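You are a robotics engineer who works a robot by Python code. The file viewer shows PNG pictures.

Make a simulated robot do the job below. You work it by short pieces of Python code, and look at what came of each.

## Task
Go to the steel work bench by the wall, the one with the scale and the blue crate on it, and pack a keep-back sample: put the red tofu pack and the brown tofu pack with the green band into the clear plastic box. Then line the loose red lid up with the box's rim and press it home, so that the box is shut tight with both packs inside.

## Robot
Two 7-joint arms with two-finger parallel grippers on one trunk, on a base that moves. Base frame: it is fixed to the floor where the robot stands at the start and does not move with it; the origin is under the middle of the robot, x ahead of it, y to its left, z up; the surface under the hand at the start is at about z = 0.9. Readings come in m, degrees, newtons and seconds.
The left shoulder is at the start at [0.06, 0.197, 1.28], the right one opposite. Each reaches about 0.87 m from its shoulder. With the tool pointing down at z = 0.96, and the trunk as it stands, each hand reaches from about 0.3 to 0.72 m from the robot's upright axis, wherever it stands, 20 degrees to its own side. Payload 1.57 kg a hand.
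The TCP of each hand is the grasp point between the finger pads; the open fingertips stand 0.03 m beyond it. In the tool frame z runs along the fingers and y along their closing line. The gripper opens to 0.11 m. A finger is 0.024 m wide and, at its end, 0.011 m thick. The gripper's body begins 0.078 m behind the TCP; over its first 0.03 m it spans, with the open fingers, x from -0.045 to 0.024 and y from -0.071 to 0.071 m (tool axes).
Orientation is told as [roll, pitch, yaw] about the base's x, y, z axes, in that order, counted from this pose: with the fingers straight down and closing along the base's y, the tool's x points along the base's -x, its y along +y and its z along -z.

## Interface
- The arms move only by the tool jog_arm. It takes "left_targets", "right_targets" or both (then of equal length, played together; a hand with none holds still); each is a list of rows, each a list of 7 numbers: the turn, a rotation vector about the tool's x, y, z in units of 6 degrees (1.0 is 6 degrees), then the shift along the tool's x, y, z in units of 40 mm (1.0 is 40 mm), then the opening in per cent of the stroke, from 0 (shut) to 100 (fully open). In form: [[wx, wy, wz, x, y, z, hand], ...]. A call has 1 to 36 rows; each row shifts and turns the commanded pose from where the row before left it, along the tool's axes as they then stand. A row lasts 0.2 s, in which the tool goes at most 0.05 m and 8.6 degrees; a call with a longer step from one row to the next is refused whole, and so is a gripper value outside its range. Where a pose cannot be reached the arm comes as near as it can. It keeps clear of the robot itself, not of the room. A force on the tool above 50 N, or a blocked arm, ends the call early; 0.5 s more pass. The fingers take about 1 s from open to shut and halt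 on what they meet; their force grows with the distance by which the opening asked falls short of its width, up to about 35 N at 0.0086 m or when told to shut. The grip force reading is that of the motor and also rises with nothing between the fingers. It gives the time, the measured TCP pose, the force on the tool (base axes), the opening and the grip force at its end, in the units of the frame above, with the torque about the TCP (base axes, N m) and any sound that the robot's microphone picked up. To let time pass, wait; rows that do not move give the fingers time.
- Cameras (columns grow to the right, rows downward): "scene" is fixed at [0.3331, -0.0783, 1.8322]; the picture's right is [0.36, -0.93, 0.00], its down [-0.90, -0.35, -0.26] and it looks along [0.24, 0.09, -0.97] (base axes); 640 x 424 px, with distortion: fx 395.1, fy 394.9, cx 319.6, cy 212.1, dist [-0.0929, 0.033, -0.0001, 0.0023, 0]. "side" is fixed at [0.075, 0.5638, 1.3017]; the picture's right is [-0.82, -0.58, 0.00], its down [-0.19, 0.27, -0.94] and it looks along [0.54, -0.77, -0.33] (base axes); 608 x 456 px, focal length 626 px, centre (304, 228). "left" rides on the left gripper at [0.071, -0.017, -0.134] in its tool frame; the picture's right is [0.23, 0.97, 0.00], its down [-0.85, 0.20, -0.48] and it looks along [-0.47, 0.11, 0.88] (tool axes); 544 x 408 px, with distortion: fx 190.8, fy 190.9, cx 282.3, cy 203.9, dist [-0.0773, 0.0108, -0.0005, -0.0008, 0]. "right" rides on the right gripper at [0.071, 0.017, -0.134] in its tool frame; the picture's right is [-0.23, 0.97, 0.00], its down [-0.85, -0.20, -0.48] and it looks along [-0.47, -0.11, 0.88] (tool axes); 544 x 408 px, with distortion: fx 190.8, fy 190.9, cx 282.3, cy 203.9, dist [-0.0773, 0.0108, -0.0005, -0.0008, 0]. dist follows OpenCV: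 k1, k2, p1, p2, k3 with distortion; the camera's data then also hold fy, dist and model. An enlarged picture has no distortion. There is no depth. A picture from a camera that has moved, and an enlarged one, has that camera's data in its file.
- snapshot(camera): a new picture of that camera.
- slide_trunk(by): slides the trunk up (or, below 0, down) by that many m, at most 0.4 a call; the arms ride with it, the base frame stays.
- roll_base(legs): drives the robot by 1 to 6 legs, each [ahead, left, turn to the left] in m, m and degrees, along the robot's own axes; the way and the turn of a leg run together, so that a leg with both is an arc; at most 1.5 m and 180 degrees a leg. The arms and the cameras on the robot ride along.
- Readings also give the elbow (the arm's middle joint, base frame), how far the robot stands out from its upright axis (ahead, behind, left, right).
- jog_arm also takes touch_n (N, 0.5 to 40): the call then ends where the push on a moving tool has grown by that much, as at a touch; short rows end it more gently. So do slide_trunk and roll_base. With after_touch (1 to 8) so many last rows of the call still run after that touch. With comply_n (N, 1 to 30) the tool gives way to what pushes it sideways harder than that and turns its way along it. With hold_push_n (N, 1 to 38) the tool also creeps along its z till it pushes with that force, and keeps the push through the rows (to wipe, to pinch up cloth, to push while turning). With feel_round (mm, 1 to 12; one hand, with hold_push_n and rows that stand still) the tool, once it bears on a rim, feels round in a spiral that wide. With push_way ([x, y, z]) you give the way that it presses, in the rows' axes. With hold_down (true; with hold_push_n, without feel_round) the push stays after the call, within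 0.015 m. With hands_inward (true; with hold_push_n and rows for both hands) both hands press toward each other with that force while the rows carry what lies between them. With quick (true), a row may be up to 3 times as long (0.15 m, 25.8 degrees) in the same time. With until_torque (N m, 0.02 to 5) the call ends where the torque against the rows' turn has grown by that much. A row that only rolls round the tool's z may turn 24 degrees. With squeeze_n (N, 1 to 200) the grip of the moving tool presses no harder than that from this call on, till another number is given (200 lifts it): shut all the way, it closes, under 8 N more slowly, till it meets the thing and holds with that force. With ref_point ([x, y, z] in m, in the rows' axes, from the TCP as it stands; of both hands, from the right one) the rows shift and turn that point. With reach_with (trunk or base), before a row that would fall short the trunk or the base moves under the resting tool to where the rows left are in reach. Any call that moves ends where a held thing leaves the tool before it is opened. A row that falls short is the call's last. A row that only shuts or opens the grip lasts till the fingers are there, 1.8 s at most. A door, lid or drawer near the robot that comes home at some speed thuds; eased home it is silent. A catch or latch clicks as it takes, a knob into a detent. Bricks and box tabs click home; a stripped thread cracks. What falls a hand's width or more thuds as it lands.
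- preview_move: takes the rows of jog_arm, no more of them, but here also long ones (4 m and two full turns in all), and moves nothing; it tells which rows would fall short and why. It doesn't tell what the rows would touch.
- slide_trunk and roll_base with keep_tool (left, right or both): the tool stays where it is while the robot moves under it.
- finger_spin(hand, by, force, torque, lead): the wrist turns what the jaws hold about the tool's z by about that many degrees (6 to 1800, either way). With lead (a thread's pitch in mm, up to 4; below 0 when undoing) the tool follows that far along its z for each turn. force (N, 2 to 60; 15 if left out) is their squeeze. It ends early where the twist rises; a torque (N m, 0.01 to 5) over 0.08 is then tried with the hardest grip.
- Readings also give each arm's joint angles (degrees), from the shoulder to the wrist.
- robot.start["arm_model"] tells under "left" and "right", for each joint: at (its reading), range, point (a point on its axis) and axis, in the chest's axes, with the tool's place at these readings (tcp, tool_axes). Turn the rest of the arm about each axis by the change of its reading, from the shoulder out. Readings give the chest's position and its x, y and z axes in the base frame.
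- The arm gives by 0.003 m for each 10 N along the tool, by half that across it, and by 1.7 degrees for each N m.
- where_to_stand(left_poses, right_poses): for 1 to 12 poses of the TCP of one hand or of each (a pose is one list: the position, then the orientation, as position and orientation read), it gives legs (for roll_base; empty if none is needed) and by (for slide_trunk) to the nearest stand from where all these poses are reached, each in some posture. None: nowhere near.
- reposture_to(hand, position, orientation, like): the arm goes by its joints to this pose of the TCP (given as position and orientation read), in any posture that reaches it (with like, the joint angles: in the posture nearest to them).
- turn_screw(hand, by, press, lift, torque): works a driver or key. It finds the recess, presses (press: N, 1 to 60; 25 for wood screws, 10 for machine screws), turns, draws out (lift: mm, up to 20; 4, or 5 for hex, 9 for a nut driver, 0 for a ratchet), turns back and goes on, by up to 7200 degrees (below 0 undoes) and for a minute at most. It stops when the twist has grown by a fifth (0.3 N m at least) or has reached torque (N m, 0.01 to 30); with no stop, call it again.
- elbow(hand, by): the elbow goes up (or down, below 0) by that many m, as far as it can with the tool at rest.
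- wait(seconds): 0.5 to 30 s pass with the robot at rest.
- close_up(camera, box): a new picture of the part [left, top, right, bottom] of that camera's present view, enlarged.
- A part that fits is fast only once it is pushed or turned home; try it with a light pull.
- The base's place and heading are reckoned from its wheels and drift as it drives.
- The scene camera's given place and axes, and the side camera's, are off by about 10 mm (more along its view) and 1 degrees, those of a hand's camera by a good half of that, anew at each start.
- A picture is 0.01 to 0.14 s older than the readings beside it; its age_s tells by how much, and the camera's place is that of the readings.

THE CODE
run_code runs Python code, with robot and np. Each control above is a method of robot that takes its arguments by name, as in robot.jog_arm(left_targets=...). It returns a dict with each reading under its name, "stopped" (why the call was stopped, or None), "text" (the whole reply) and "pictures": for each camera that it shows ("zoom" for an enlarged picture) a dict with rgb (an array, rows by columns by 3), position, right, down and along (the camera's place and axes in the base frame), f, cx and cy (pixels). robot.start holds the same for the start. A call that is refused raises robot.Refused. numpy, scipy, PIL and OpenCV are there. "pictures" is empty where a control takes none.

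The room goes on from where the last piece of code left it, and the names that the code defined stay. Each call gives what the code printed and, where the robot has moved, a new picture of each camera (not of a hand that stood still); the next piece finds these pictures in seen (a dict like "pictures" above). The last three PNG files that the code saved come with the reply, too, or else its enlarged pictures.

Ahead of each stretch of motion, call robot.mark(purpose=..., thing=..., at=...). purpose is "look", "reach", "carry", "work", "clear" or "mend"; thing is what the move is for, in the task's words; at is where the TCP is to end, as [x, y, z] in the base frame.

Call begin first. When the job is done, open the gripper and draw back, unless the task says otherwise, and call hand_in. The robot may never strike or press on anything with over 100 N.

Request:
begin()

```text
The code runs in /workdir/runs/start0.
time_s: 0.0
left_position: [0.5524, 0.2346, 1.1388]
left_orientation: [-0.1, 0.1, 0.1]
left_ft_force: [-0.7, -0.3, 0.7]
left_ft_torque: [-0.03, 0.0, 0.0]
left_grip_width: 0.1099
left_grasp_force: 0.1
left_joint angles: [1.9, 35.1, -3.7, 86.2, 2.5, 58.8, -6.3]
left_elbow: [0.2675, 0.2091, 1.5142]
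right_position: [0.3878, -0.2287, 1.1359]
right_orientation: [-0.1, 0.2, 0.1]
right_ft_force: [-0.9, -0.5, -0.9]
right_ft_torque: [0.0, 0.02, -0.01]
right_grip_width: 0.1099
right_grasp_force: 0.1
right_joint angles: [2.4, 9.7, -3.3, 126.7, 0.7, 43.6, -6.2]
right_elbow: [0.1455, -0.2032, 1.579]
trunk travel left (down, up): [-0.775, 0.215]
robot x, y, heading: [0.001, 0.0037, 0.1]
stands out: [0.597, 0.289, 0.307, 0.3]
chest position: [0.0027, -0.0, 1.2791]
chest axes: [[1.0, 0.0, -0.0022], [0.0, 1.0, 0.0], [0.0022, 0.0, 1.0]]
at 0 s; pictures: scene, right, left, side
```

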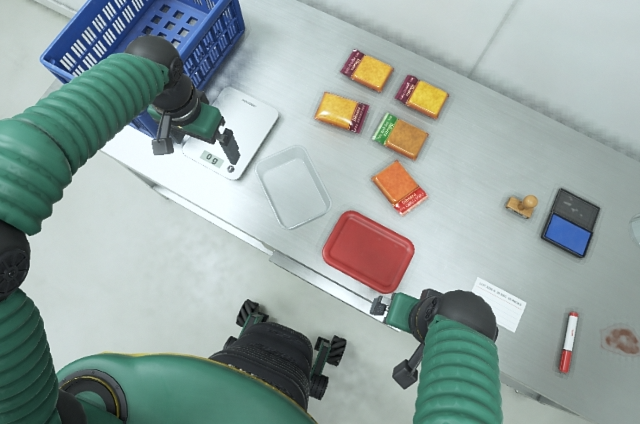

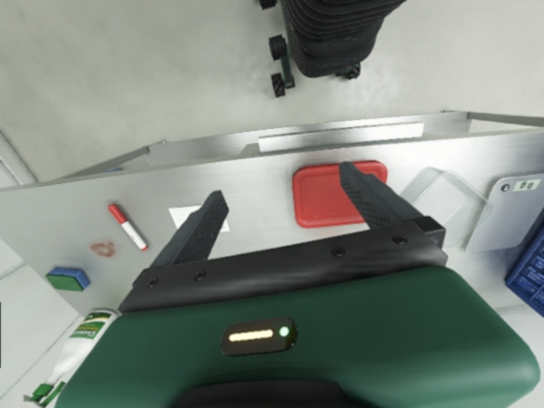

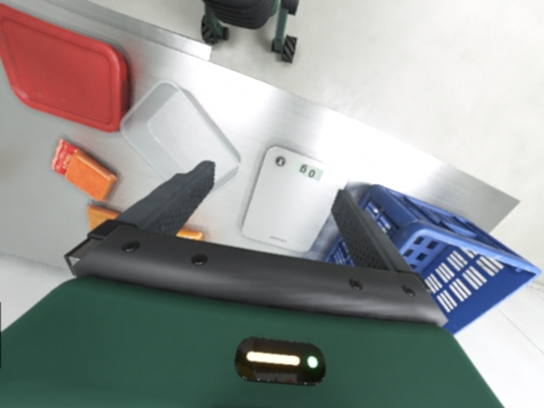

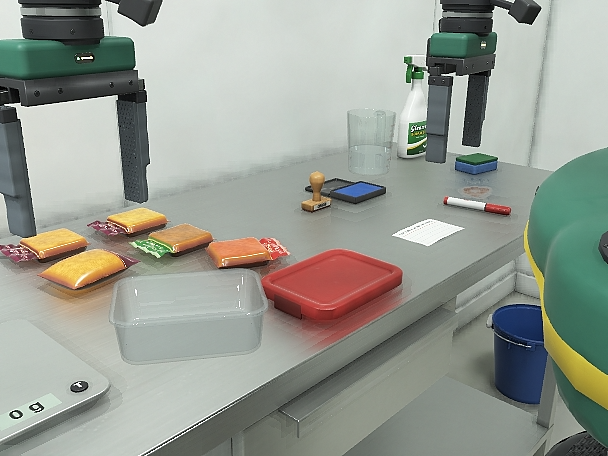

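```python
print(robot.start.keys())
for k,v in robot.start['pictures'].items():
    print(k,{a:b for a,b in v.items() if a!='rgb'})
print(robot.start['arm_model'])
r=robot.close_up(camera='scene',box=[240,130,440,300])
r=robot.close_up(camera='scene',box=[300,35,470,225])
r=robot.close_up(camera='side',box=[90,220,420,380])
print(r['text'])
print({a:b for a,b in r['pictures']['zoom'].items() if a!='rgb'})
```

```text
dict_keys(['stopped', 'text', 'time_s', 'left_position', 'left_orientation', 'left_ft_force', 'left_ft_torque', 'left_grip_width', 'left_grasp_force', 'left_joint angles', 'left_elbow', 'right_position', 'right_orientation', 'right_ft_force', 'right_ft_torque', 'right_grip_width', 'right_grasp_force', 'right_joint angles', 'right_elbow', 'trunk travel left (down, up)', 'robot x, y, heading', 'stands out', 'chest position', 'chest axes', 'pictures', 'arm_model'])
scene {'position': array([ 0.3331, -0.0783,  1.8322]), 'right': array([ 0.3624, -0.932 ,  0.    ]), 'down': array([-0.9002, -0.35  , -0.2589]), 'along': array([ 0.2413,  0.0938, -0.9659]), 'f': 395.1, 'cx': 319.6, 'cy': 212.1, 'fy': 394.9, 'dist': array([-0.0929,  0.033 , -0.0001,  0.0023,  0.    ]), 'model': 'radial', 'age_s': 0.105}
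right {'position': array([ 0.3176, -0.2119,  1.2714]), 'right': array([ 0.2281,  0.9736, -0.0015]), 'down': array([ 0.8555, -0.1997,  0.4778]), 'along': array([ 0.465 , -0.1103, -0.8785]), 'f': 190.8, 'cx': 282.3, 'cy': 203.9, 'fy': 190.9, 'dist': array([-0.0773,  0.0108, -0.0005, -0.0008,  0.    ]), 'model': 'radial', 'age_s': 0.087}
left {'position': array([0.4801, 0.2191, 1.2725]), 'right': array([-2.289e-01,  9.734e-01, -5.000e-04]), 'down': array([0.8553, 0.2014, 0.4775]), 'along': array([ 0.465 ,  0.1088, -0.8786]), 'f': 190.8, 'cx': 282.3, 'cy': 203.9, 'fy': 190.9, 'dist': array([-0.0773,  0.0108, -0.0005, -0.0008,  0.    ]), 'model': 'radial', 'age_s': 0.1}
side {'position': array([0.075 , 0.5638, 1.3017]), 'right': array([-0.8177, -0.5756,  0.    ]), 'down': array([-0.191 ,  0.2714, -0.9433]), 'along': array([ 0.543 , -0.7714, -0.3319]), 'f': 626.4, 'cx': 304.0, 'cy': 228.0, 'age_s': 0.085}
{'left': {'at': [1.93, 35.08, -3.74, 86.18, 2.53, 58.75, -6.31], 'range': [[-129.0, 129.0], [-18.0, 155.0], [-147.0, 147.0], [2.0, 147.0], [-164.0, 164.0], [-115.0, 115.0], [-172.0, 172.0]], 'point': [[0.0574, 0.1971, -0.0989], [0.0572, 0.1971, 0.0011], [0.1105, 0.1989, 0.0775], [0.264, 0.2064, 0.2354], [0.3666, 0.2162, 0.2147], [0.5458, 0.236, 0.1062], [0.546, 0.236, 0.0362]], 'axis': [[-0.0022, 0.0, 1.0], [-0.0337, 0.9994, 0.0], [-0.5726, -0.0194, -0.8196], [-0.0871, 0.9955, 0.0374], [-0.8515, -0.0939, 0.5158], [-0.1098, 0.9939, -0.0004], [-0.0035, 0.0, 1.0]], 'slides': [False, False, False, False, False, False, False], 'tcp': [0.5466, 0.236, -0.1368], 'tool_axes': [[-1.0, 0.0, -0.0035], [0.0, 1.0, 0.0], [0.0035, 0.0, -1.0]]}, 'right': {'at': [2.43, 9.69, -3.29, 126.65, 0.73, 43.61, -6.2], 'range': [[-129.0, 129.0], [-18.0, 155.0], [-147.0, 147.0], [2.0, 147.0], [-164.0, 164.0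], [-115.0, 115.0], [-172.0, 172.0]], 'point': [[0.0574, -0.1972, -0.0989], [0.0572, -0.1972, 0.0011], [0.0726, -0.1979, 0.093], [0.1435, -0.203, 0.3015], [0.2372, -0.2127, 0.2546], [0.3819, -0.2285, 0.1028], [0.3822, -0.2286, 0.0328]], 'axis': [[0.0022, 0.0, -1.0], [0.0423, 0.9991, 0.0001], [0.166, -0.0072, 0.9861], [0.0989, 0.9951, -0.0094], [0.6881, -0.0752, -0.7217], [0.108, 0.9941, -0.0006], [0.0034, -0.0009, -1.0]], 'slides': [False, False, False, False, False, False, False], 'tcp': [0.3828, -0.2288, -0.1402], 'tool_axes': [[-1.0, 0.0001, -0.0034], [0.0001, 1.0, -0.0009], [0.0034, -0.0009, -1.0]]}}
1.84 times; it has an f, cx and cy of its own
{'position': array([0.075 , 0.5638, 1.3017]), 'right': array([-0.8177, -0.5756,  0.    ]), 'down': array([-0.191 ,  0.2714, -0.9433]), 'along': array([ 0.543 , -0.7714, -0.3319]), 'f': 1154.1, 'cx': 394.3, 'cy': 95.3, 'age_s': 0.085}
at 0 s; pictures: 002_zoom.png, 003_zoom.png, 004_zoom.png
```

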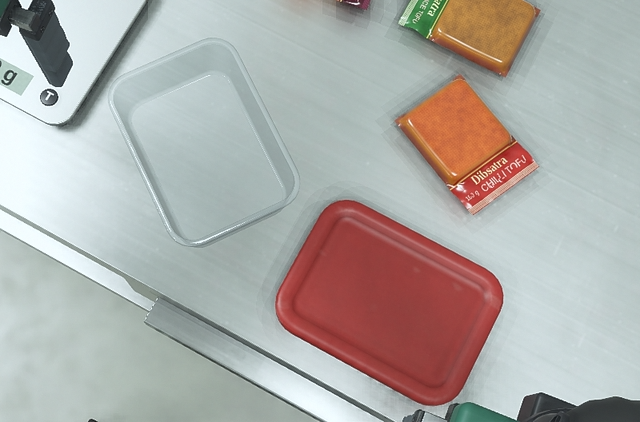

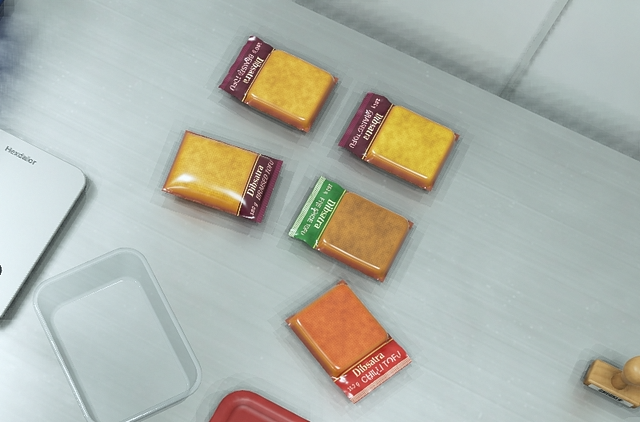

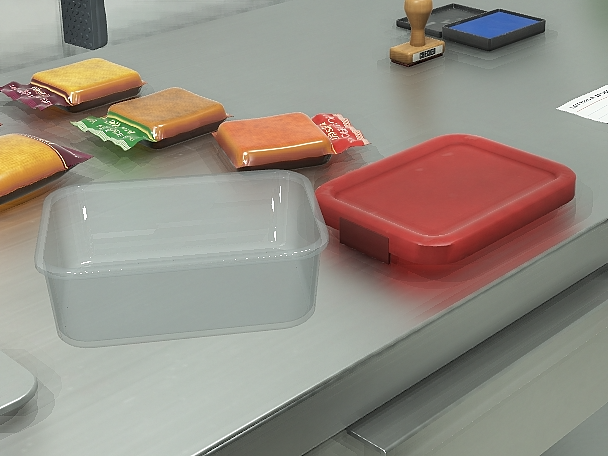

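```python
import cv2, pickle
from PIL import Image
Z={}
def zoom(name,cam,box):
    r=robot.close_up(camera=cam,box=box)
    Z[name]=r['pictures']['zoom']
    Image.fromarray(Z[name]['rgb']).save(name+'.png')
    print(name,{a:b for a,b in Z[name].items() if a in('f','cx','cy')},Z[name]['rgb'].shape)
zoom('s_lid','side',[250,235,410,335])
zoom('s_box','side',[100,250,280,375])
zoom('s_packs','side',[120,205,300,290])
```

```text
s_lid {'f': 2380.4, 'cx': 205.2, 'cy': 11.4} (456, 608, 3)
s_box {'f': 2115.9, 'cx': 689.1, 'cy': -57.4} (456, 608, 3)
s_packs {'f': 2115.9, 'cx': 621.5, 'cy': 162.1} (456, 608, 3)
at 0 s; pictures: s_lid.png, s_box.png, s_packs.png
```

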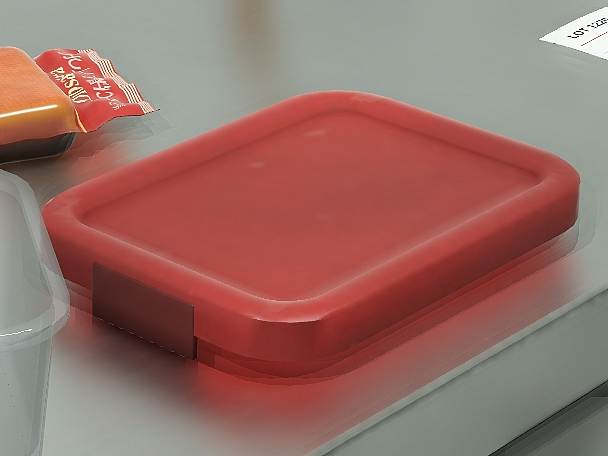

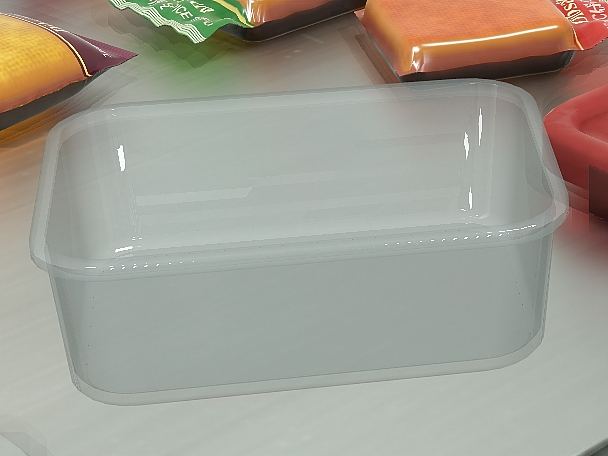

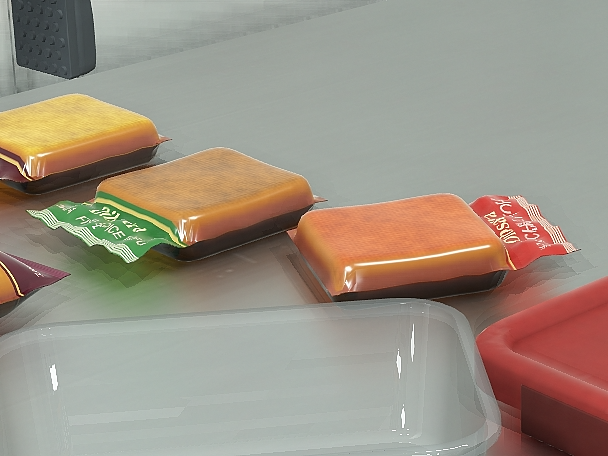

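```python
zoom('t_lid','scene',[300,203,440,296])
zoom('t_box','scene',[225,140,365,233])
zoom('t_packs','scene',[325,105,495,218])
```

```text
t_lid {'f': 1774.5, 'cx': 90.9, 'cy': 41.2} (422, 640, 3)
t_box {'f': 1777.8, 'cx': 432.5, 'cy': 327.4} (422, 640, 3)
t_packs {'f': 1445.2, 'cx': -17.3, 'cy': 400.4} (422, 640, 3)
at 0 s; pictures: t_lid.png, t_box.png, t_packs.png
```

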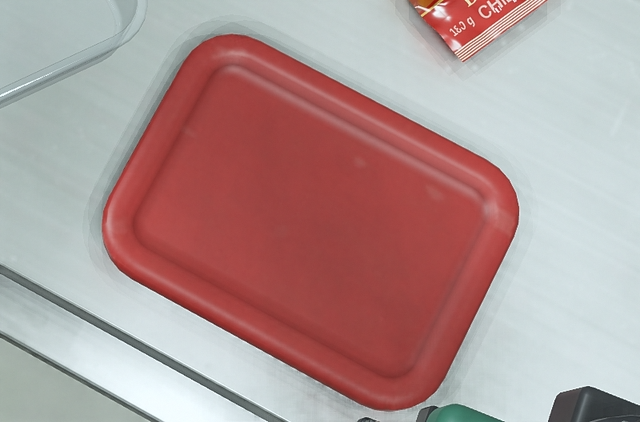

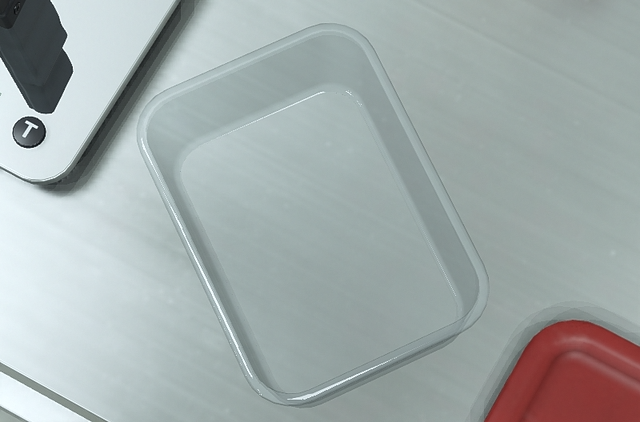

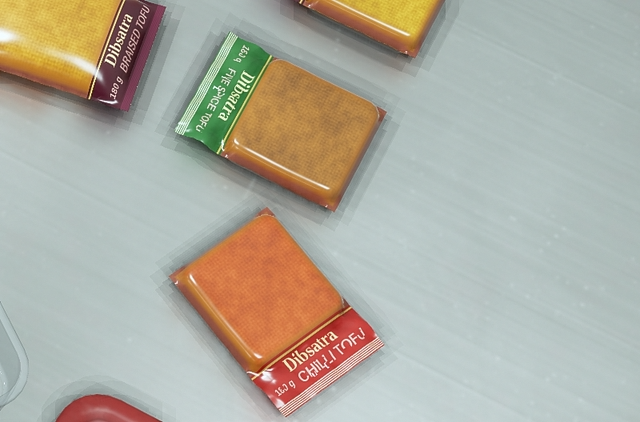

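```python
np.set_printoptions(precision=4,suppress=True,linewidth=150)
def ray(p,u,v):
    if 'dist' in p and p.get('dist') is not None:
        K=np.array([[p['f'],0,p['cx']],[0,p.get('fy',p['f']),p['cy']],[0,0,1]])
        xy=cv2.undistortPointsIter(np.array([[[u,v]]],float),K,np.array(p['dist'],float),None,None,(3,100,1e-10))[0,0]
    else:
        xy=[(u-p['cx'])/p['f'],(v-p['cy'])/p['f']]
    d=p['right']*xy[0]+p['down']*xy[1]+p['along']
    return np.array(p['position'],float),d/np.linalg.norm(d)
def onz(p,u,v,z):
    o,d=ray(p,u,v); return o+d*(z-o[2])/d[2]
def proj(p,X):
    X=np.atleast_2d(X)-p['position']
    x=X@p['right']/(X@p['along']); y=X@p['down']/(X@p['along'])
    if p.get('dist') is not None:
        k1,k2,p1,p2,k3=p['dist']; r2=x*x+y*y; s=1+k1*r2+k2*r2**2+k3*r2**3
        x,y=x*s+2*p1*x*y+p2*(r2+2*x*x), y*s+p1*(r2+2*y*y)+2*p2*x*y
    return np.stack([p['cx']+p['f']*x,p['cy']+p.get('fy',p['f'])*y],1)
def tri(*obs):
    A=np.zeros((3,3));b=np.zeros(3);R=[]
    for p,u,v in obs:
        o,d=ray(p,u,v);M=np.eye(3)-np.outer(d,d);A+=M;b+=M@o;R.append((o,M))
    X=np.linalg.solve(A,b)
    return X,[round(float(np.linalg.norm(M@(X-o))),4) for o,M in R]
S=robot.start['pictures']
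print('red flap c1',tri((Z['t_packs'],285,416),(Z['s_packs'],580,249)))
print('red flap c2',tri((Z['t_packs'],383,344),(Z['s_packs'],522,197)))
print('green flap c1',tri((Z['t_packs'],175,131),(Z['s_packs'],130,262)))
print('green flap c2',tri((Z['t_packs'],231,32),(Z['s_packs'],27,211)))
print('green corner',tri((Z['t_packs'],335,211),(Z['s_packs'],327,199)))
print('T',tri((Z['t_box'],29,131),(S['side'],79,386),(S['left'],280,161)))
print('T',tri((Z['t_box'],29,131),(S['side'],79,386)))
print('T',tri((Z['t_box'],29,131),(S['left'],280,161)))
zoom('l0','left',[0,0,272,204])
zoom('r0','right',[270,120,510,300])
zoom('l1','left',[40,60,260,260])
```

```text
red flap c1 (array([ 0.618 , -0.1751,  0.9361]), [0.0006, 0.0006])
red flap c2 (array([ 0.6874, -0.2199,  0.9336]), [0.0001, 0.0001])
green flap c1 (array([ 0.7798, -0.0442,  0.9354]), [0.0003, 0.0003])
green flap c2 (array([ 0.8627, -0.0553,  0.9388]), [0.0004, 0.0004])
green corner (array([ 0.7654, -0.1624,  0.9332]), [0.0006, 0.0006])
T (array([0.5767, 0.2442, 0.9391]), [0.0054, 0.0034, 0.0084])
T (array([0.5783, 0.2484, 0.9392]), [0.0013, 0.0013])
T (array([0.5652, 0.2345, 0.9789]), [0.0031, 0.0031])
l0 {'f': 329.3, 'cx': 561.6, 'cy': 405.5} (410, 544, 3)
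r0 {'f': 382.2, 'cx': 25.0, 'cy': 189.9} (410, 544, 3)
l1 {'f': 342.1, 'cx': 541.1, 'cy': 295.6} (410, 544, 3)
at 0 s; pictures: l0.png, r0.png, l1.png
```

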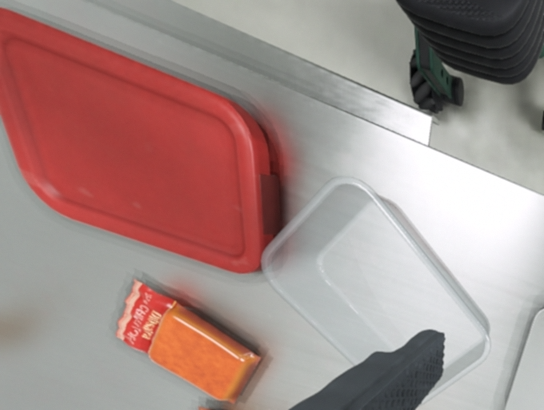

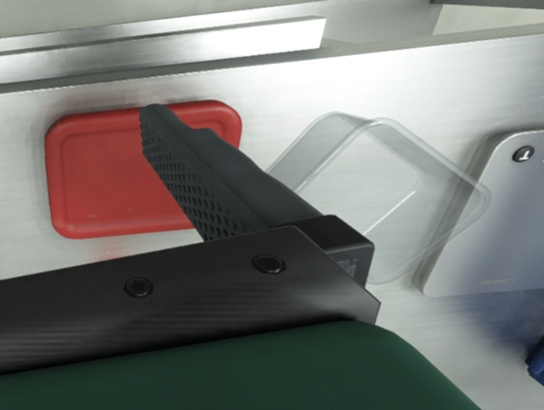

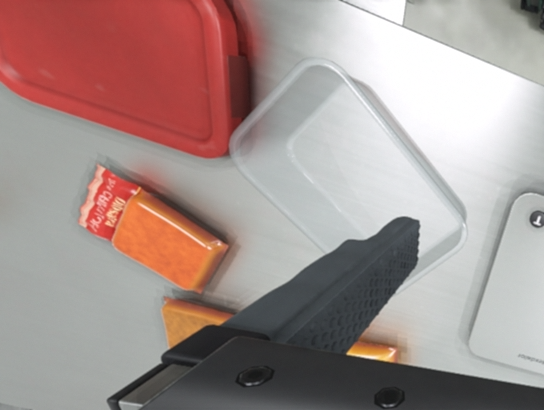

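```python
def rectify(p,z,cx,cy,half,res=0.0004,name=None,grid=0.02):
    n=int(2*half/res)
    # picture up = +x, picture left = +y
    xs=cx+half-(np.arange(n)+.5)*res; ys=cy+half-(np.arange(n)+.5)*res
    X,Y=np.meshgrid(xs,ys,indexing='ij')
    uv=proj(p,np.stack([X.ravel(),Y.ravel(),np.full(n*n,z)],1)).astype(np.float32)
    im=cv2.remap(p['rgb'],uv[:,0].reshape(n,n),uv[:,1].reshape(n,n),cv2.INTER_CUBIC)
    im=np.ascontiguousarray(im)
    if grid:
        for g in np.arange(np.ceil((cx-half)/grid)*grid,cx+half,grid):
            r=int((cx+half-g)/res); cv2.line(im,(0,r),(12,r),(255,255,0),1); cv2.putText(im,'%.2f'%g,(14,r+4),0,0.35,(0,0,255),1)
        for g in np.arange(np.ceil((cy-half)/grid)*grid,cy+half,grid):
            c=int((cy+half-g)/res); cv2.line(im,(c,0),(c,12),(255,255,0),1); cv2.putText(im,'%.2f'%g,(c-14,24),0,0.35,(0,0,255),1)
    if name: Image.fromarray(im).save(name+'.png')
    return im
def redmask(rgb):
    a=rgb.astype(int); return ((a[...,0]-a[...,1]>50)&(a[...,0]-a[...,2]>50)).astype(np.uint8)
m=redmask(Z['t_lid']['rgb'])
cs,_=cv2.findContours(m,cv2.RETR_EXTERNAL,cv2.CHAIN_APPROX_NONE); c=max(cs,key=cv2.contourArea)[:,0]
for z in (0.92,0.94):
    P=np.array([onz(Z['t_lid'],u,v,z)[:2] for u,v in c])
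    print(z,cv2.minAreaRect((P*1000).astype(np.float32)))
rectify(Z['t_lid'],0.938,0.5,-0.14,0.13,name='a')
rectify(Z['t_box'],0.975,0.58,0.06,0.13,name='b')
rectify(Z['t_packs'],0.94,0.74,-0.13,0.14,name='c');
```

```text
0.92 ((513.81640625, -129.5666961669922), (193.53201293945312, 143.6680145263672), 82.4732666015625)
0.94 ((509.8540954589844, -128.442626953125), (189.28883361816406, 140.5181121826172), 82.47322082519531)
at 0 s; pictures: a.png, b.png, c.png
```

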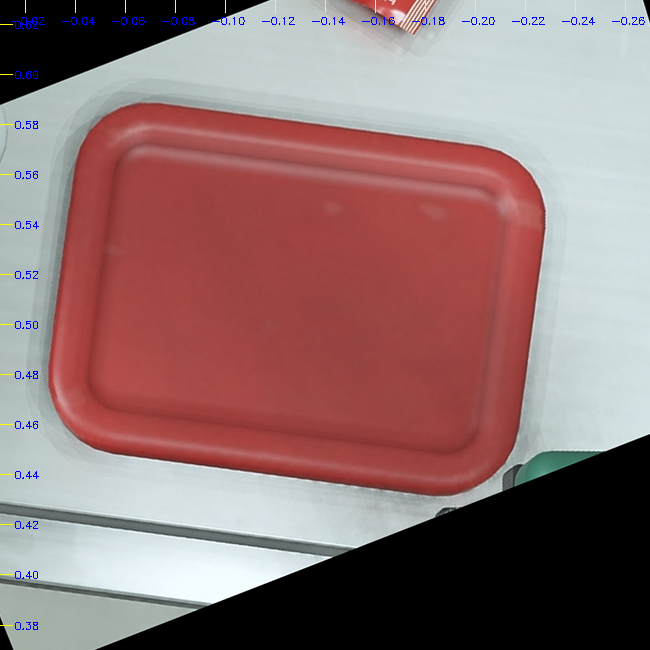

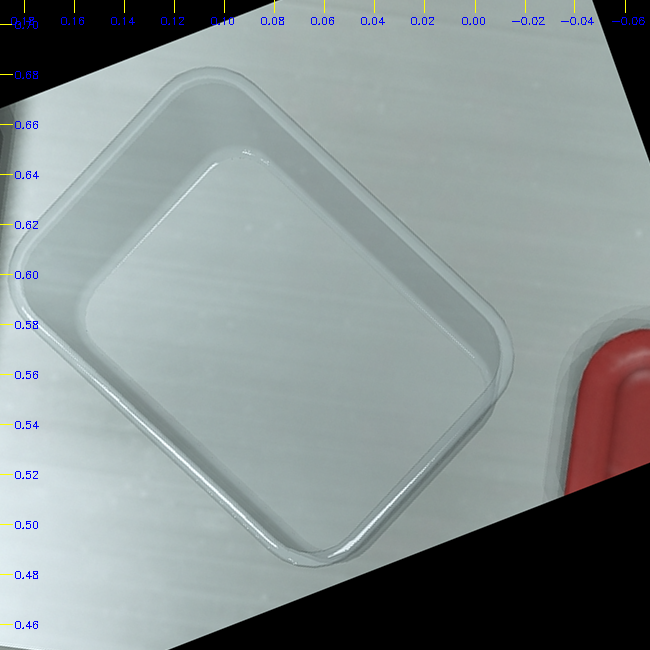

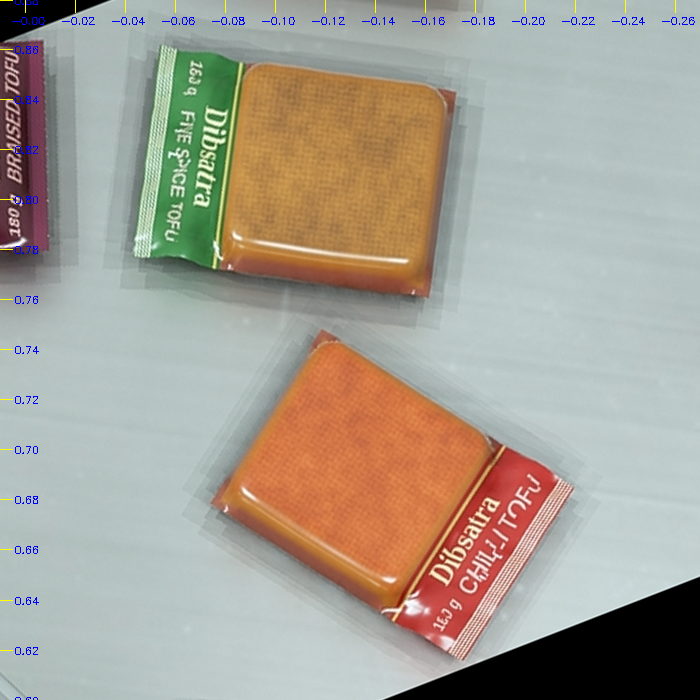

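```python
zoom('s_lf','side',[0,70,220,250])
zoom('s_rf','side',[400,50,560,190])
zoom('t_lf','scene',[140,90,280,190])
```

```text
s_lf {'f': 1586.9, 'cx': 770.1, 'cy': 400.3} (456, 608, 3)
s_rf {'f': 2040.4, 'cx': -269.3, 'cy': 579.8} (456, 608, 3)
t_lf {'f': 1611.0, 'cx': 778.2, 'cy': 512.5} (422, 640, 3)
at 0 s; pictures: s_lf.png, s_rf.png, t_lf.png
```

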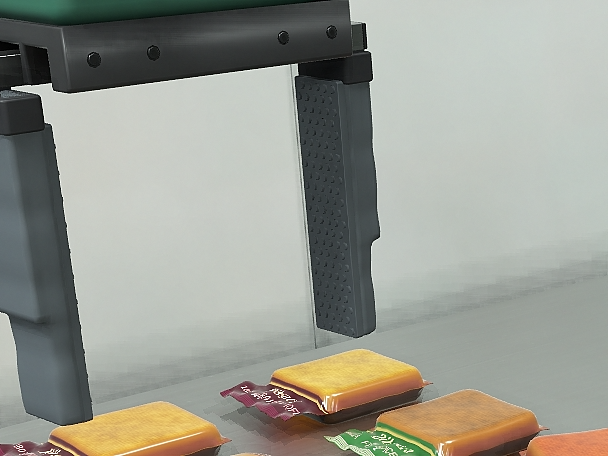

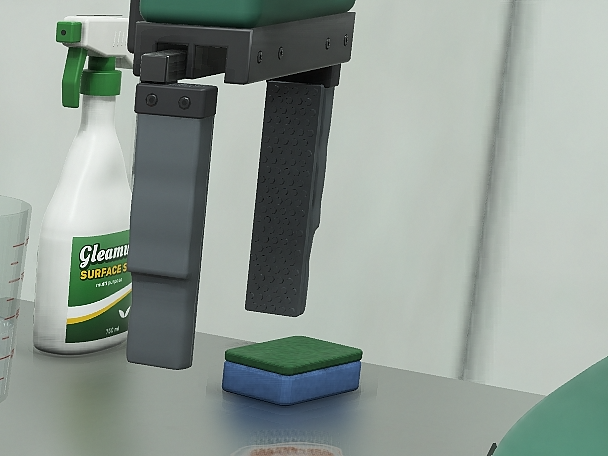

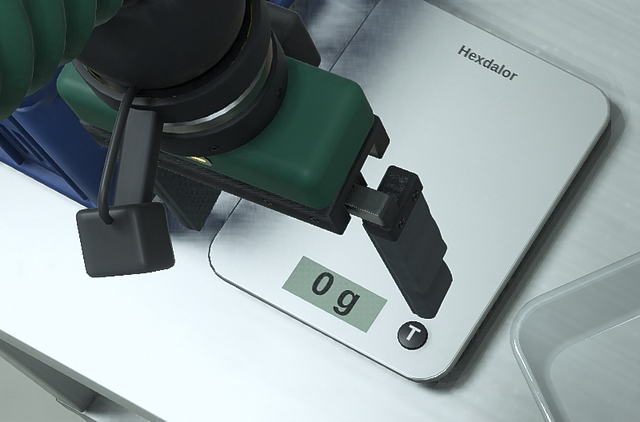

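```python
zoom('t_rf','scene',[350,260,590,400])
zoom('s_paper','side',[380,170,530,260])
zoom('r_paper','right',[60,160,260,290])
```

```text
t_rf {'f': 999.5, 'cx': -77.1, 'cy': -99.5} (422, 640, 3)
s_paper {'f': 2539.1, 'cx': -308.1, 'cy': 280.7} (456, 608, 3)
r_paper {'f': 458.0, 'cx': 597.5, 'cy': 146.9} (410, 544, 3)
at 0 s; pictures: t_rf.png, s_paper.png, r_paper.png
```

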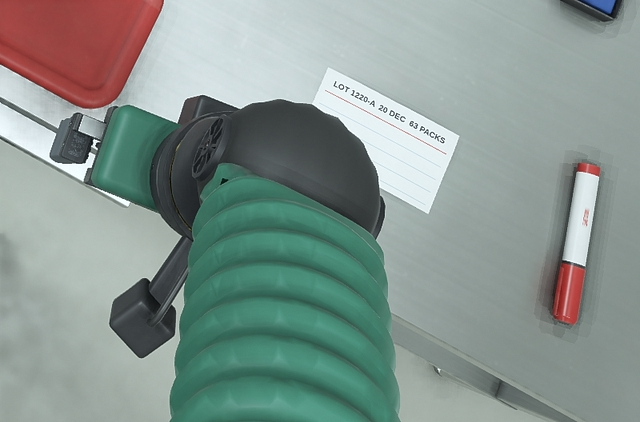

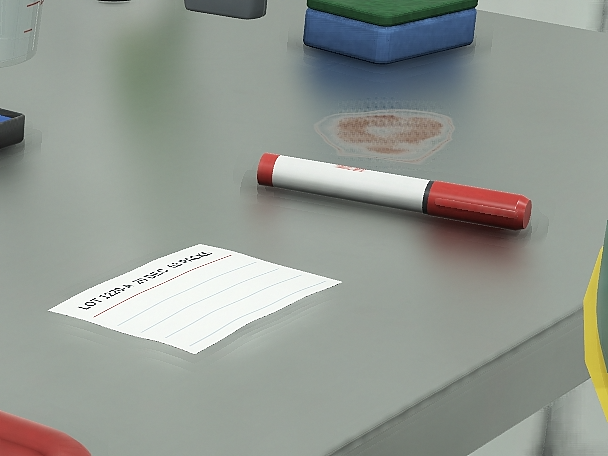

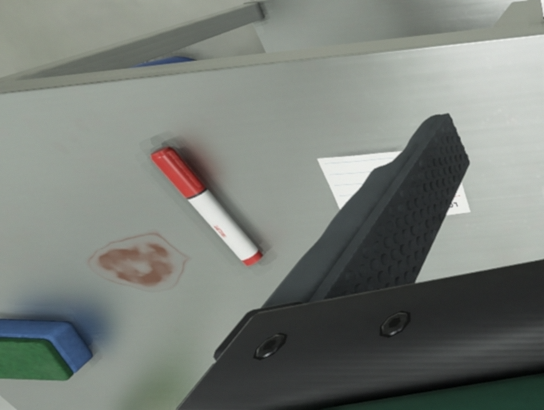

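```python
zoom('l_f','left',[170,130,380,290])
zoom('r_f','right',[185,130,395,290])
zoom('s_scale','side',[0,315,150,445])
```

```text
l_f {'f': 469.2, 'cx': 291.0, 'cy': 188.5} (410, 544, 3)
r_f {'f': 468.2, 'cx': 250.7, 'cy': 188.5} (410, 544, 3)
s_scale {'f': 2197.3, 'cx': 1066.3, 'cy': -305.2} (456, 608, 3)
at 0 s; pictures: l_f.png, r_f.png, s_scale.png
```

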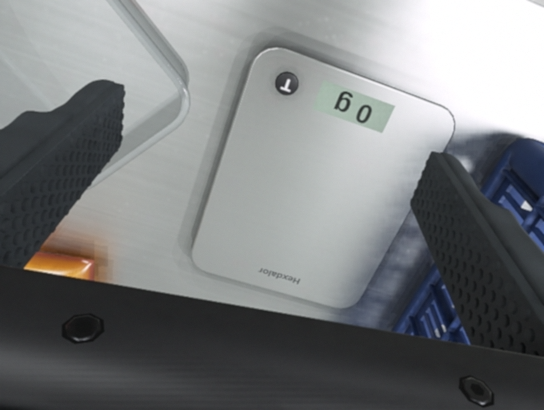

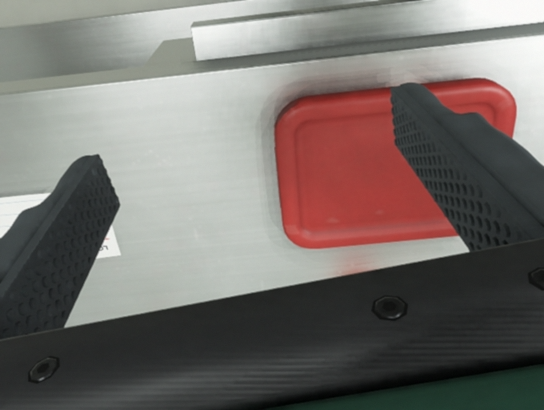

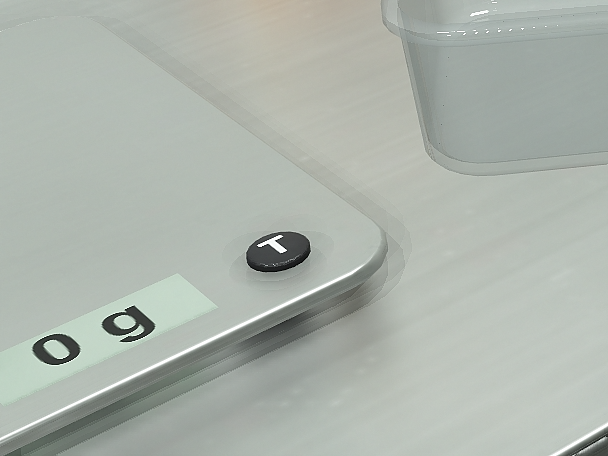

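```python
from scipy.spatial.transform import Rotation as Rot
from scipy.optimize import least_squares
R0=np.diag([-1.,1,-1])
def Rof(rpy): return Rot.from_euler('xyz',rpy,degrees=True).as_matrix()@R0
def pose(r,h): return np.array(r[h+'_position']),Rof(r[h+'_orientation'])
st=robot.start
camof={'s':'side','t':'scene','l':'left','r':'right'}
CAM=['scene','side','left','right']
def corr(p,c):
    # c: 3 shift + 3 rotation in the camera's own axes
    M=np.stack([p['right'],p['down'],p['along']],1)
    M2=M@Rot.from_rotvec(c[3:6]).as_matrix()
    q=dict(p); q['position']=p['position']+M@c[:3]; q['right'],q['down'],q['along']=M2.T
    return q
OBS=[] # (point, cam, picture, u, v, sigma)
def ob(n,z,u,v,s=1.5): OBS.append((n,camof[z[0]],Z[z],u,v,s))
ob('rf1','t_packs',285,416);ob('rf1','s_packs',580,249,2);ob('rf1','l1',79,224,2)
ob('rf2','t_packs',383,344);ob('rf2','s_packs',522,197,2)
ob('rf1x','l1',99,164,2)
OBS=[o for o in OBS if not(o[1]=='left')]
ob('rf1','l1',99,164,2);ob('rf2','l1',79,224,2)
ob('gf1','t_packs',175,131);ob('gf1','s_packs',130,262,2)
ob('gf2','t_packs',231,32);ob('gf2','s_packs',27,211,2)
ob('gc','t_packs',335,211);ob('gc','s_packs',327,199,2)
ob('rc','t_packs',169,279);ob('rc','l1',229,245,2)
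ob('T','t_lf',412.5,334);ob('T','s_scale',278,248);ob('T','l_f',286.5,83)
ob('d1','t_lf',388,299);ob('d1','s_scale',178,274);ob('d1','l_f',315,111,3)
ob('d2','t_lf',366,332);ob('d2','s_scale',218,307);ob('d2','l_f',321,82,3)
ob('d3','t_lf',303,256);ob('d3','l_f',382,133)
ob('d4','t_lf',282,287);ob('d4','l_f',395,105)
ob('p1','t_rf',329,67);ob('p1','s_paper',49,311);ob('p1','r_paper',470,212);ob('p1','r_f',120,255)
ob('p2','t_rf',460,136);ob('p2','s_paper',199,244)
ob('p3','t_rf',428,213);ob('p3','s_paper',342,282);ob('p3','r_paper',318,158)
ob('mk','t_rf',573,264);ob('mk','s_paper',427,197,3);ob('mk','r_paper',198,196,2)
KNOWN={}
def known(n,r,h,t):
    P,R=pose(r,h);KNOWN[n]=P+R@np.array(t)
known('Lm_in',st,'left',[0,-.055,.03]);known('Lp_out',st,'left',[0,.065,.03]);known('Lp_in',st,'left',[0,.055,.03])
known('Rm_in',st,'right',[0,-.055,.03]);known('Rp_out',st,'right',[0,.065,.03]);known('Rp_in',st,'right',[0,.055,.03])
ob('Lm_in','s_lf',337,333,3);ob('Lp_out','s_lf',49,420,3);ob('Rp_out','s_rf',155,367,3);ob('Rm_in','s_rf',272,314,3)
ob('Lm_in','l_f',123,112,5);ob('Lp_in','l_f',421,178,3);ob('Rm_in','r_f',110,180,3);ob('Rp_in','r_f',393,116,5)
known('Lm_c',st,'left',[0.011,-.0605,.03]);ob('Lm_c','t_lf',428,317,4)
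def adjust(OBS,KNOWN,extra=None,verbose=True):
    names=sorted({o[0] for o in OBS}-set(KNOWN))
    x0=[np.zeros(24)]
    for n in names:
        oo=[(o[2],o[3],o[4]) for o in OBS if o[0]==n]; x0.append(tri(*oo)[0])
    x0=np.concatenate(x0)
    sp=np.array([[.006,.006,.012,.012,.012,.012]]*2+[[.004,.004,.006,.007,.007,.007]]*2).ravel()
    def unpack(x):
        C={c:x[6*i:6*i+6] for i,c in enumerate(CAM)}
        Pn=dict(KNOWN);Pn.update({n:x[24+3*i:27+3*i] for i,n in enumerate(names)})
        return C,Pn
    def f(x):
        C,Pn=unpack(x);res=[x[:24]/sp]
        for n,c,p,u,v,s in OBS: res.append((proj(corr(p,C[c]),Pn[n])[0]-[u,v])/s)
        if extra: res.append(extra(Pn))
        return np.concatenate(res)
    s=least_squares(f,x0,x_scale=0.01,loss='soft_l1',f_scale=2)
    C,Pn=unpack(s.x)
    if verbose:
        for c in C: print(c,C[c][:3],np.degrees(C[c][3:]))
        for n in names: print(n,Pn[n])
        for n,c,p,u,v,sg in OBS:
            e=proj(corr(p,C[c]),Pn[n])[0]-[u,v]
            if np.abs(e).max()>1.5*sg: print('res',n,c,e)
    return C,Pn
def extra(Pn): return np.array([(Pn['p1'][2]-Pn['p3'][2])/.002,(Pn['rf1'][2]-Pn['gf1'][2])/.003,(Pn['d1'][2]-Pn['d3'][2])/.001,(Pn['d1'][2]-Pn['d4'][2])/.001])
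C,Pn=adjust(OBS,KNOWN,extra)
```

```text
scene [ 0.0021 -0.0005  0.0166] [-0.1939  0.3296 -0.6086]
side [0.0007 0.0057 0.0034] [-0.4564 -0.0997 -0.6479]
left [0.0035 0.0019 0.006 ] [-0.0634 -0.024   0.3347]
right [ 0.001  -0.0011  0.0022] [-0.1335  0.1255  0.129 ]
T [0.5821 0.2439 0.9199]
d1 [0.5972 0.2675 0.9179]
d2 [0.5737 0.2703 0.9181]
d3 [0.6036 0.3265 0.9179]
d4 [0.5803 0.3292 0.9179]
gc [ 0.773  -0.1677  0.9133]
gf1 [ 0.7863 -0.0484  0.9155]
gf2 [ 0.8703 -0.0589  0.9177]
mk [ 0.4728 -0.6367  0.9082]
p1 [ 0.5581 -0.3978  0.8991]
p2 [ 0.5436 -0.5239  0.8991]
p3 [ 0.4674 -0.5135  0.8991]
rc [ 0.6871 -0.0806  0.9109]
rf1 [ 0.6245 -0.1816  0.9173]
rf2 [ 0.6949 -0.2262  0.9147]
at 0 s; pictures: none, as the robot has not moved
```

```python
def cz(n): return corr(Z[n],C[camof[n[0]]])
def rrect(cx,cy,yaw,L,W,r,z,n=10):
    pts=[]
    for k,(sx,sy) in enumerate([(1,1),(-1,1),(-1,-1),(1,-1)]):
        for a in np.linspace(k*np.pi/2,(k+1)*np.pi/2,n):
            pts.append([sx*(L/2-r)+r*np.cos(a),sy*(W/2-r)+r*np.sin(a)])
    pts=np.array(pts);c,s=np.cos(np.radians(yaw)),np.sin(np.radians(yaw))
    P=pts@np.array([[c,s],[-s,c]])+[cx,cy]
    return np.c_[P,np.full(len(P),z)]
def sdf(P,cx,cy,yaw,L,W,r):
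    c,s=np.cos(np.radians(yaw)),np.sin(np.radians(yaw))
    Q=np.abs((P[:,:2]-[cx,cy])@np.array([[c,-s],[s,c]]))-[L/2-r,W/2-r]
    return np.linalg.norm(np.maximum(Q,0),axis=1)+np.minimum(Q.max(1),0)-r
def overlay(p,curves,name,scale=2):
    im=cv2.resize(p['rgb'],None,fx=scale,fy=scale,interpolation=cv2.INTER_CUBIC)
    cols=[(0,255,0),(0,0,255),(255,0,255),(255,255,0),(0,255,255)]
    for i,cv_ in enumerate(curves):
        uv=(proj(p,cv_)+.5)*scale-.5
        cv2.polylines(im,[np.round(uv*16).astype(np.int32)],True,cols[i%5],1,cv2.LINE_AA,4)
    Image.fromarray(im).save(name+'.png')
def fitrr(obs,x0):
    def f(x):
        return np.concatenate([sdf(np.array([onz(p,u,v,x[6]) for u,v in uv]),*x[:6])*w for p,uv,w in obs])
    s=least_squares(f,x0,x_scale=[.01,.01,1,.01,.01,.01,.01]);return s.x,np.abs(s.fun).max()
tb=[(137,128),(143,105),(160,90),(220,63),(290,33),(328,23),(358,31),(375,52),(420,143),(460,222),(488,280),(487,305),(474,325),(400,363),(320,400),(288,406),(262,397),(247,380),(205,285),(165,200)]
sb=[(29,245),(38,190),(47,140),(70,117),(120,105),(250,94),(400,83),(480,79),(520,88),(540,115),(555,160),(569,205)]
xb,e=fitrr([(cz('t_box'),tb,1),(cz('s_box'),sb,.6)],[.59,.08,47,.18,.13,.025,.96]);print(xb,e)
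bot=[(75,385),(95,400),(130,405),(250,396),(400,381),(480,372),(525,361),(541,340)]
print(np.array([onz(cz('s_box'),u,v,.899) for u,v in bot]))
print(sdf(np.array([onz(cz('s_box'),u,v,.899) for u,v in bot]),*xb[:6]))
cur=[rrect(*xb),rrect(*xb[:3],xb[3]-.022,xb[4]-.022,.018,.899)]
overlay(cz('t_box'),cur,'a');overlay(cz('s_box'),cur,'b');overlay(cz('l1'),cur,'c')
```

```text
[ 0.5863  0.0792 47.2225  0.1837  0.1307  0.0256  0.9599] 0.0010744661944150052
[[0.6165 0.1631 0.899 ]
 [0.6033 0.1653 0.899 ]
 [0.5912 0.1603 0.899 ]
 [0.5625 0.1321 0.899 ]
 [0.5276 0.0943 0.899 ]
 [0.509  0.0733 0.899 ]
 [0.501  0.0582 0.899 ]
 [0.5056 0.0436 0.899 ]]
[-0.0098 -0.015  -0.0138 -0.0119 -0.0119 -0.0126 -0.0144 -0.0108]
at 0 s; pictures: a.png, b.png, c.png
```

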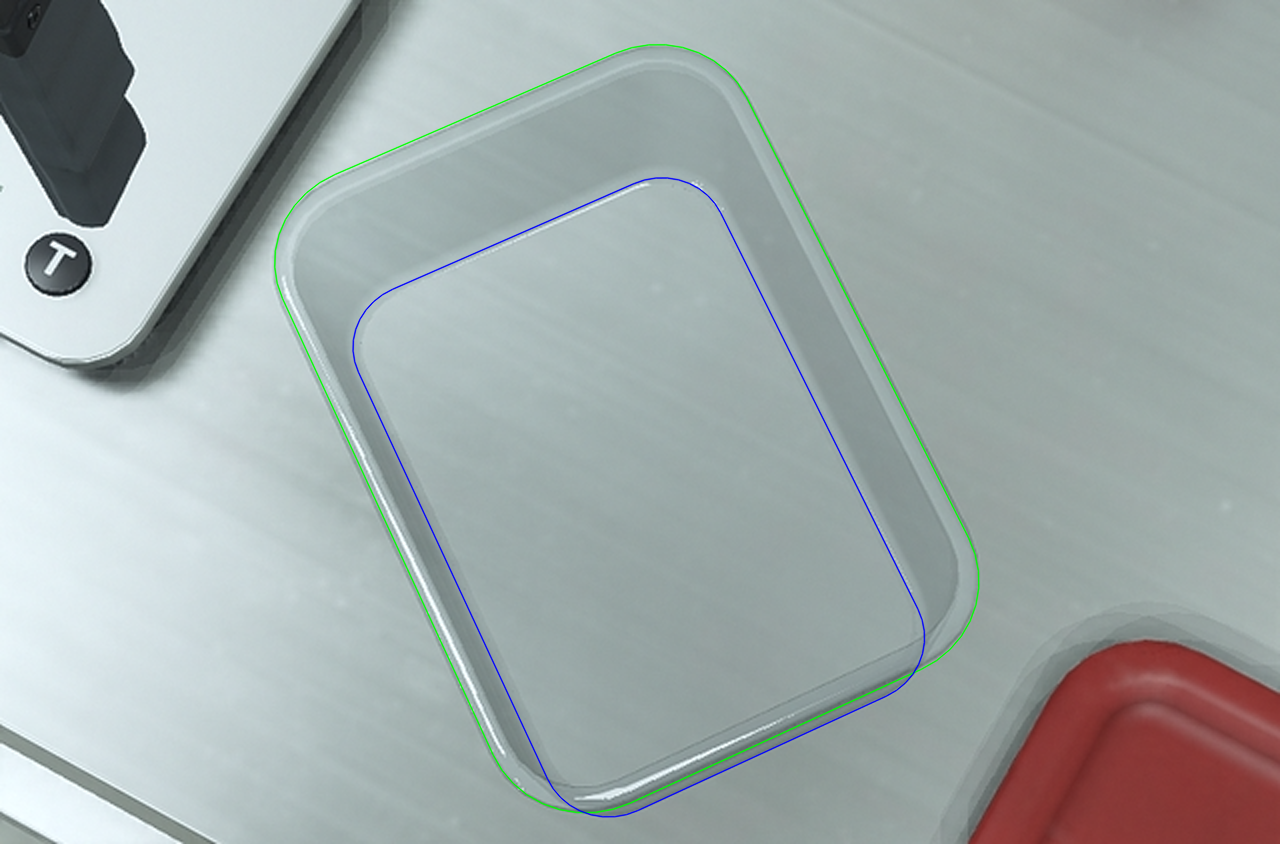

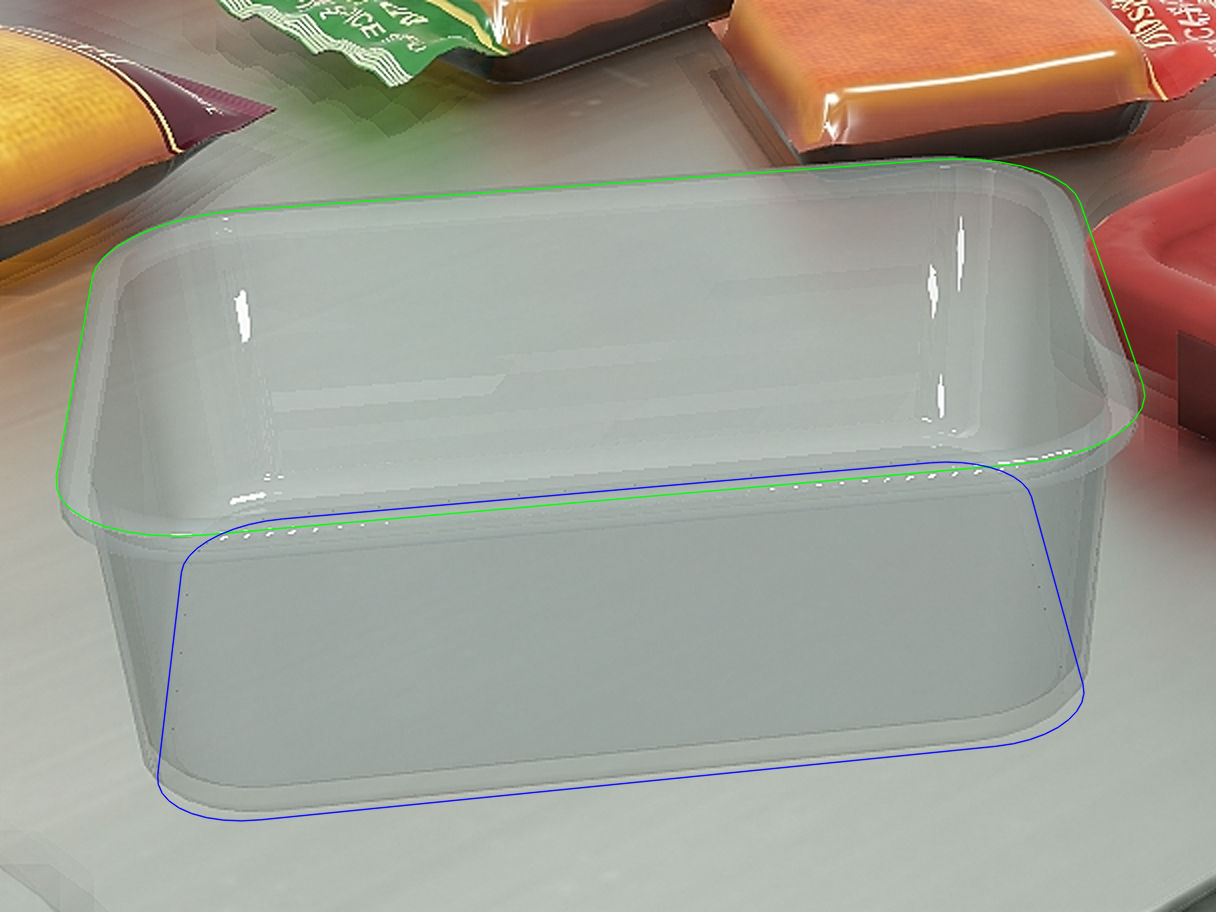

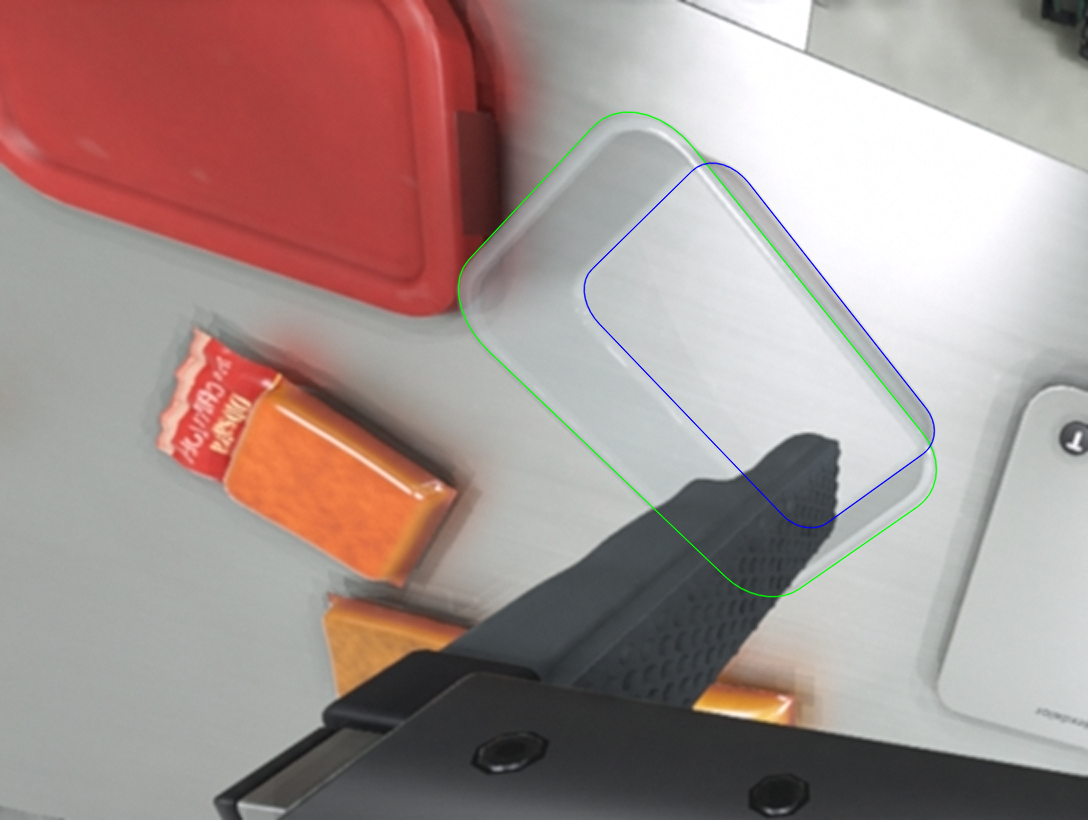

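```python
p=cz('t_lid')
P=np.array([onz(p,u,v,.918)[:2] for u,v in c]); 
s=least_squares(lambda x:sdf(P,*x),[.51,-.13,82,.19,.14,.03],x_scale=[.01,.01,1,.01,.01,.01]); xl=s.x;print(xl)
cur=[rrect(*xl,.922),rrect(*xl,.908),rrect(*xl,.899),rrect(*xl[:3],xl[3]-.036,xl[4]-.036,.012,.919)]
overlay(cz('t_lid'),cur,'a');overlay(cz('s_lid'),cur,'b');overlay(cz('l0'),cur,'c')
for uv in [(93,262),(193,305),(193,359),(93,315)]:
    o,d=ray(cz('s_lid'),*uv); ax=np.array([np.cos(np.radians(xl[2])),np.sin(np.radians(xl[2])),0])
    t=(xl[3]/2+.001-(o-[xl[0],xl[1],0])@ax)/(d@ax); X=o+t*d; print(X,(X-[xl[0],xl[1],0])@np.cross([0,0,1],ax))
```

```text
[ 0.5168 -0.1356 83.1195  0.1901  0.141   0.0306]
[ 0.5508 -0.043   0.9222] -0.022587354011803243
[ 0.5026 -0.0372  0.922 ] 0.02591867995116631
[ 0.5024 -0.0371  0.9013] 0.026152780062452682
[ 0.5509 -0.043   0.9011] -0.022765068431018085
at 0 s; pictures: a.png, b.png, c.png
```

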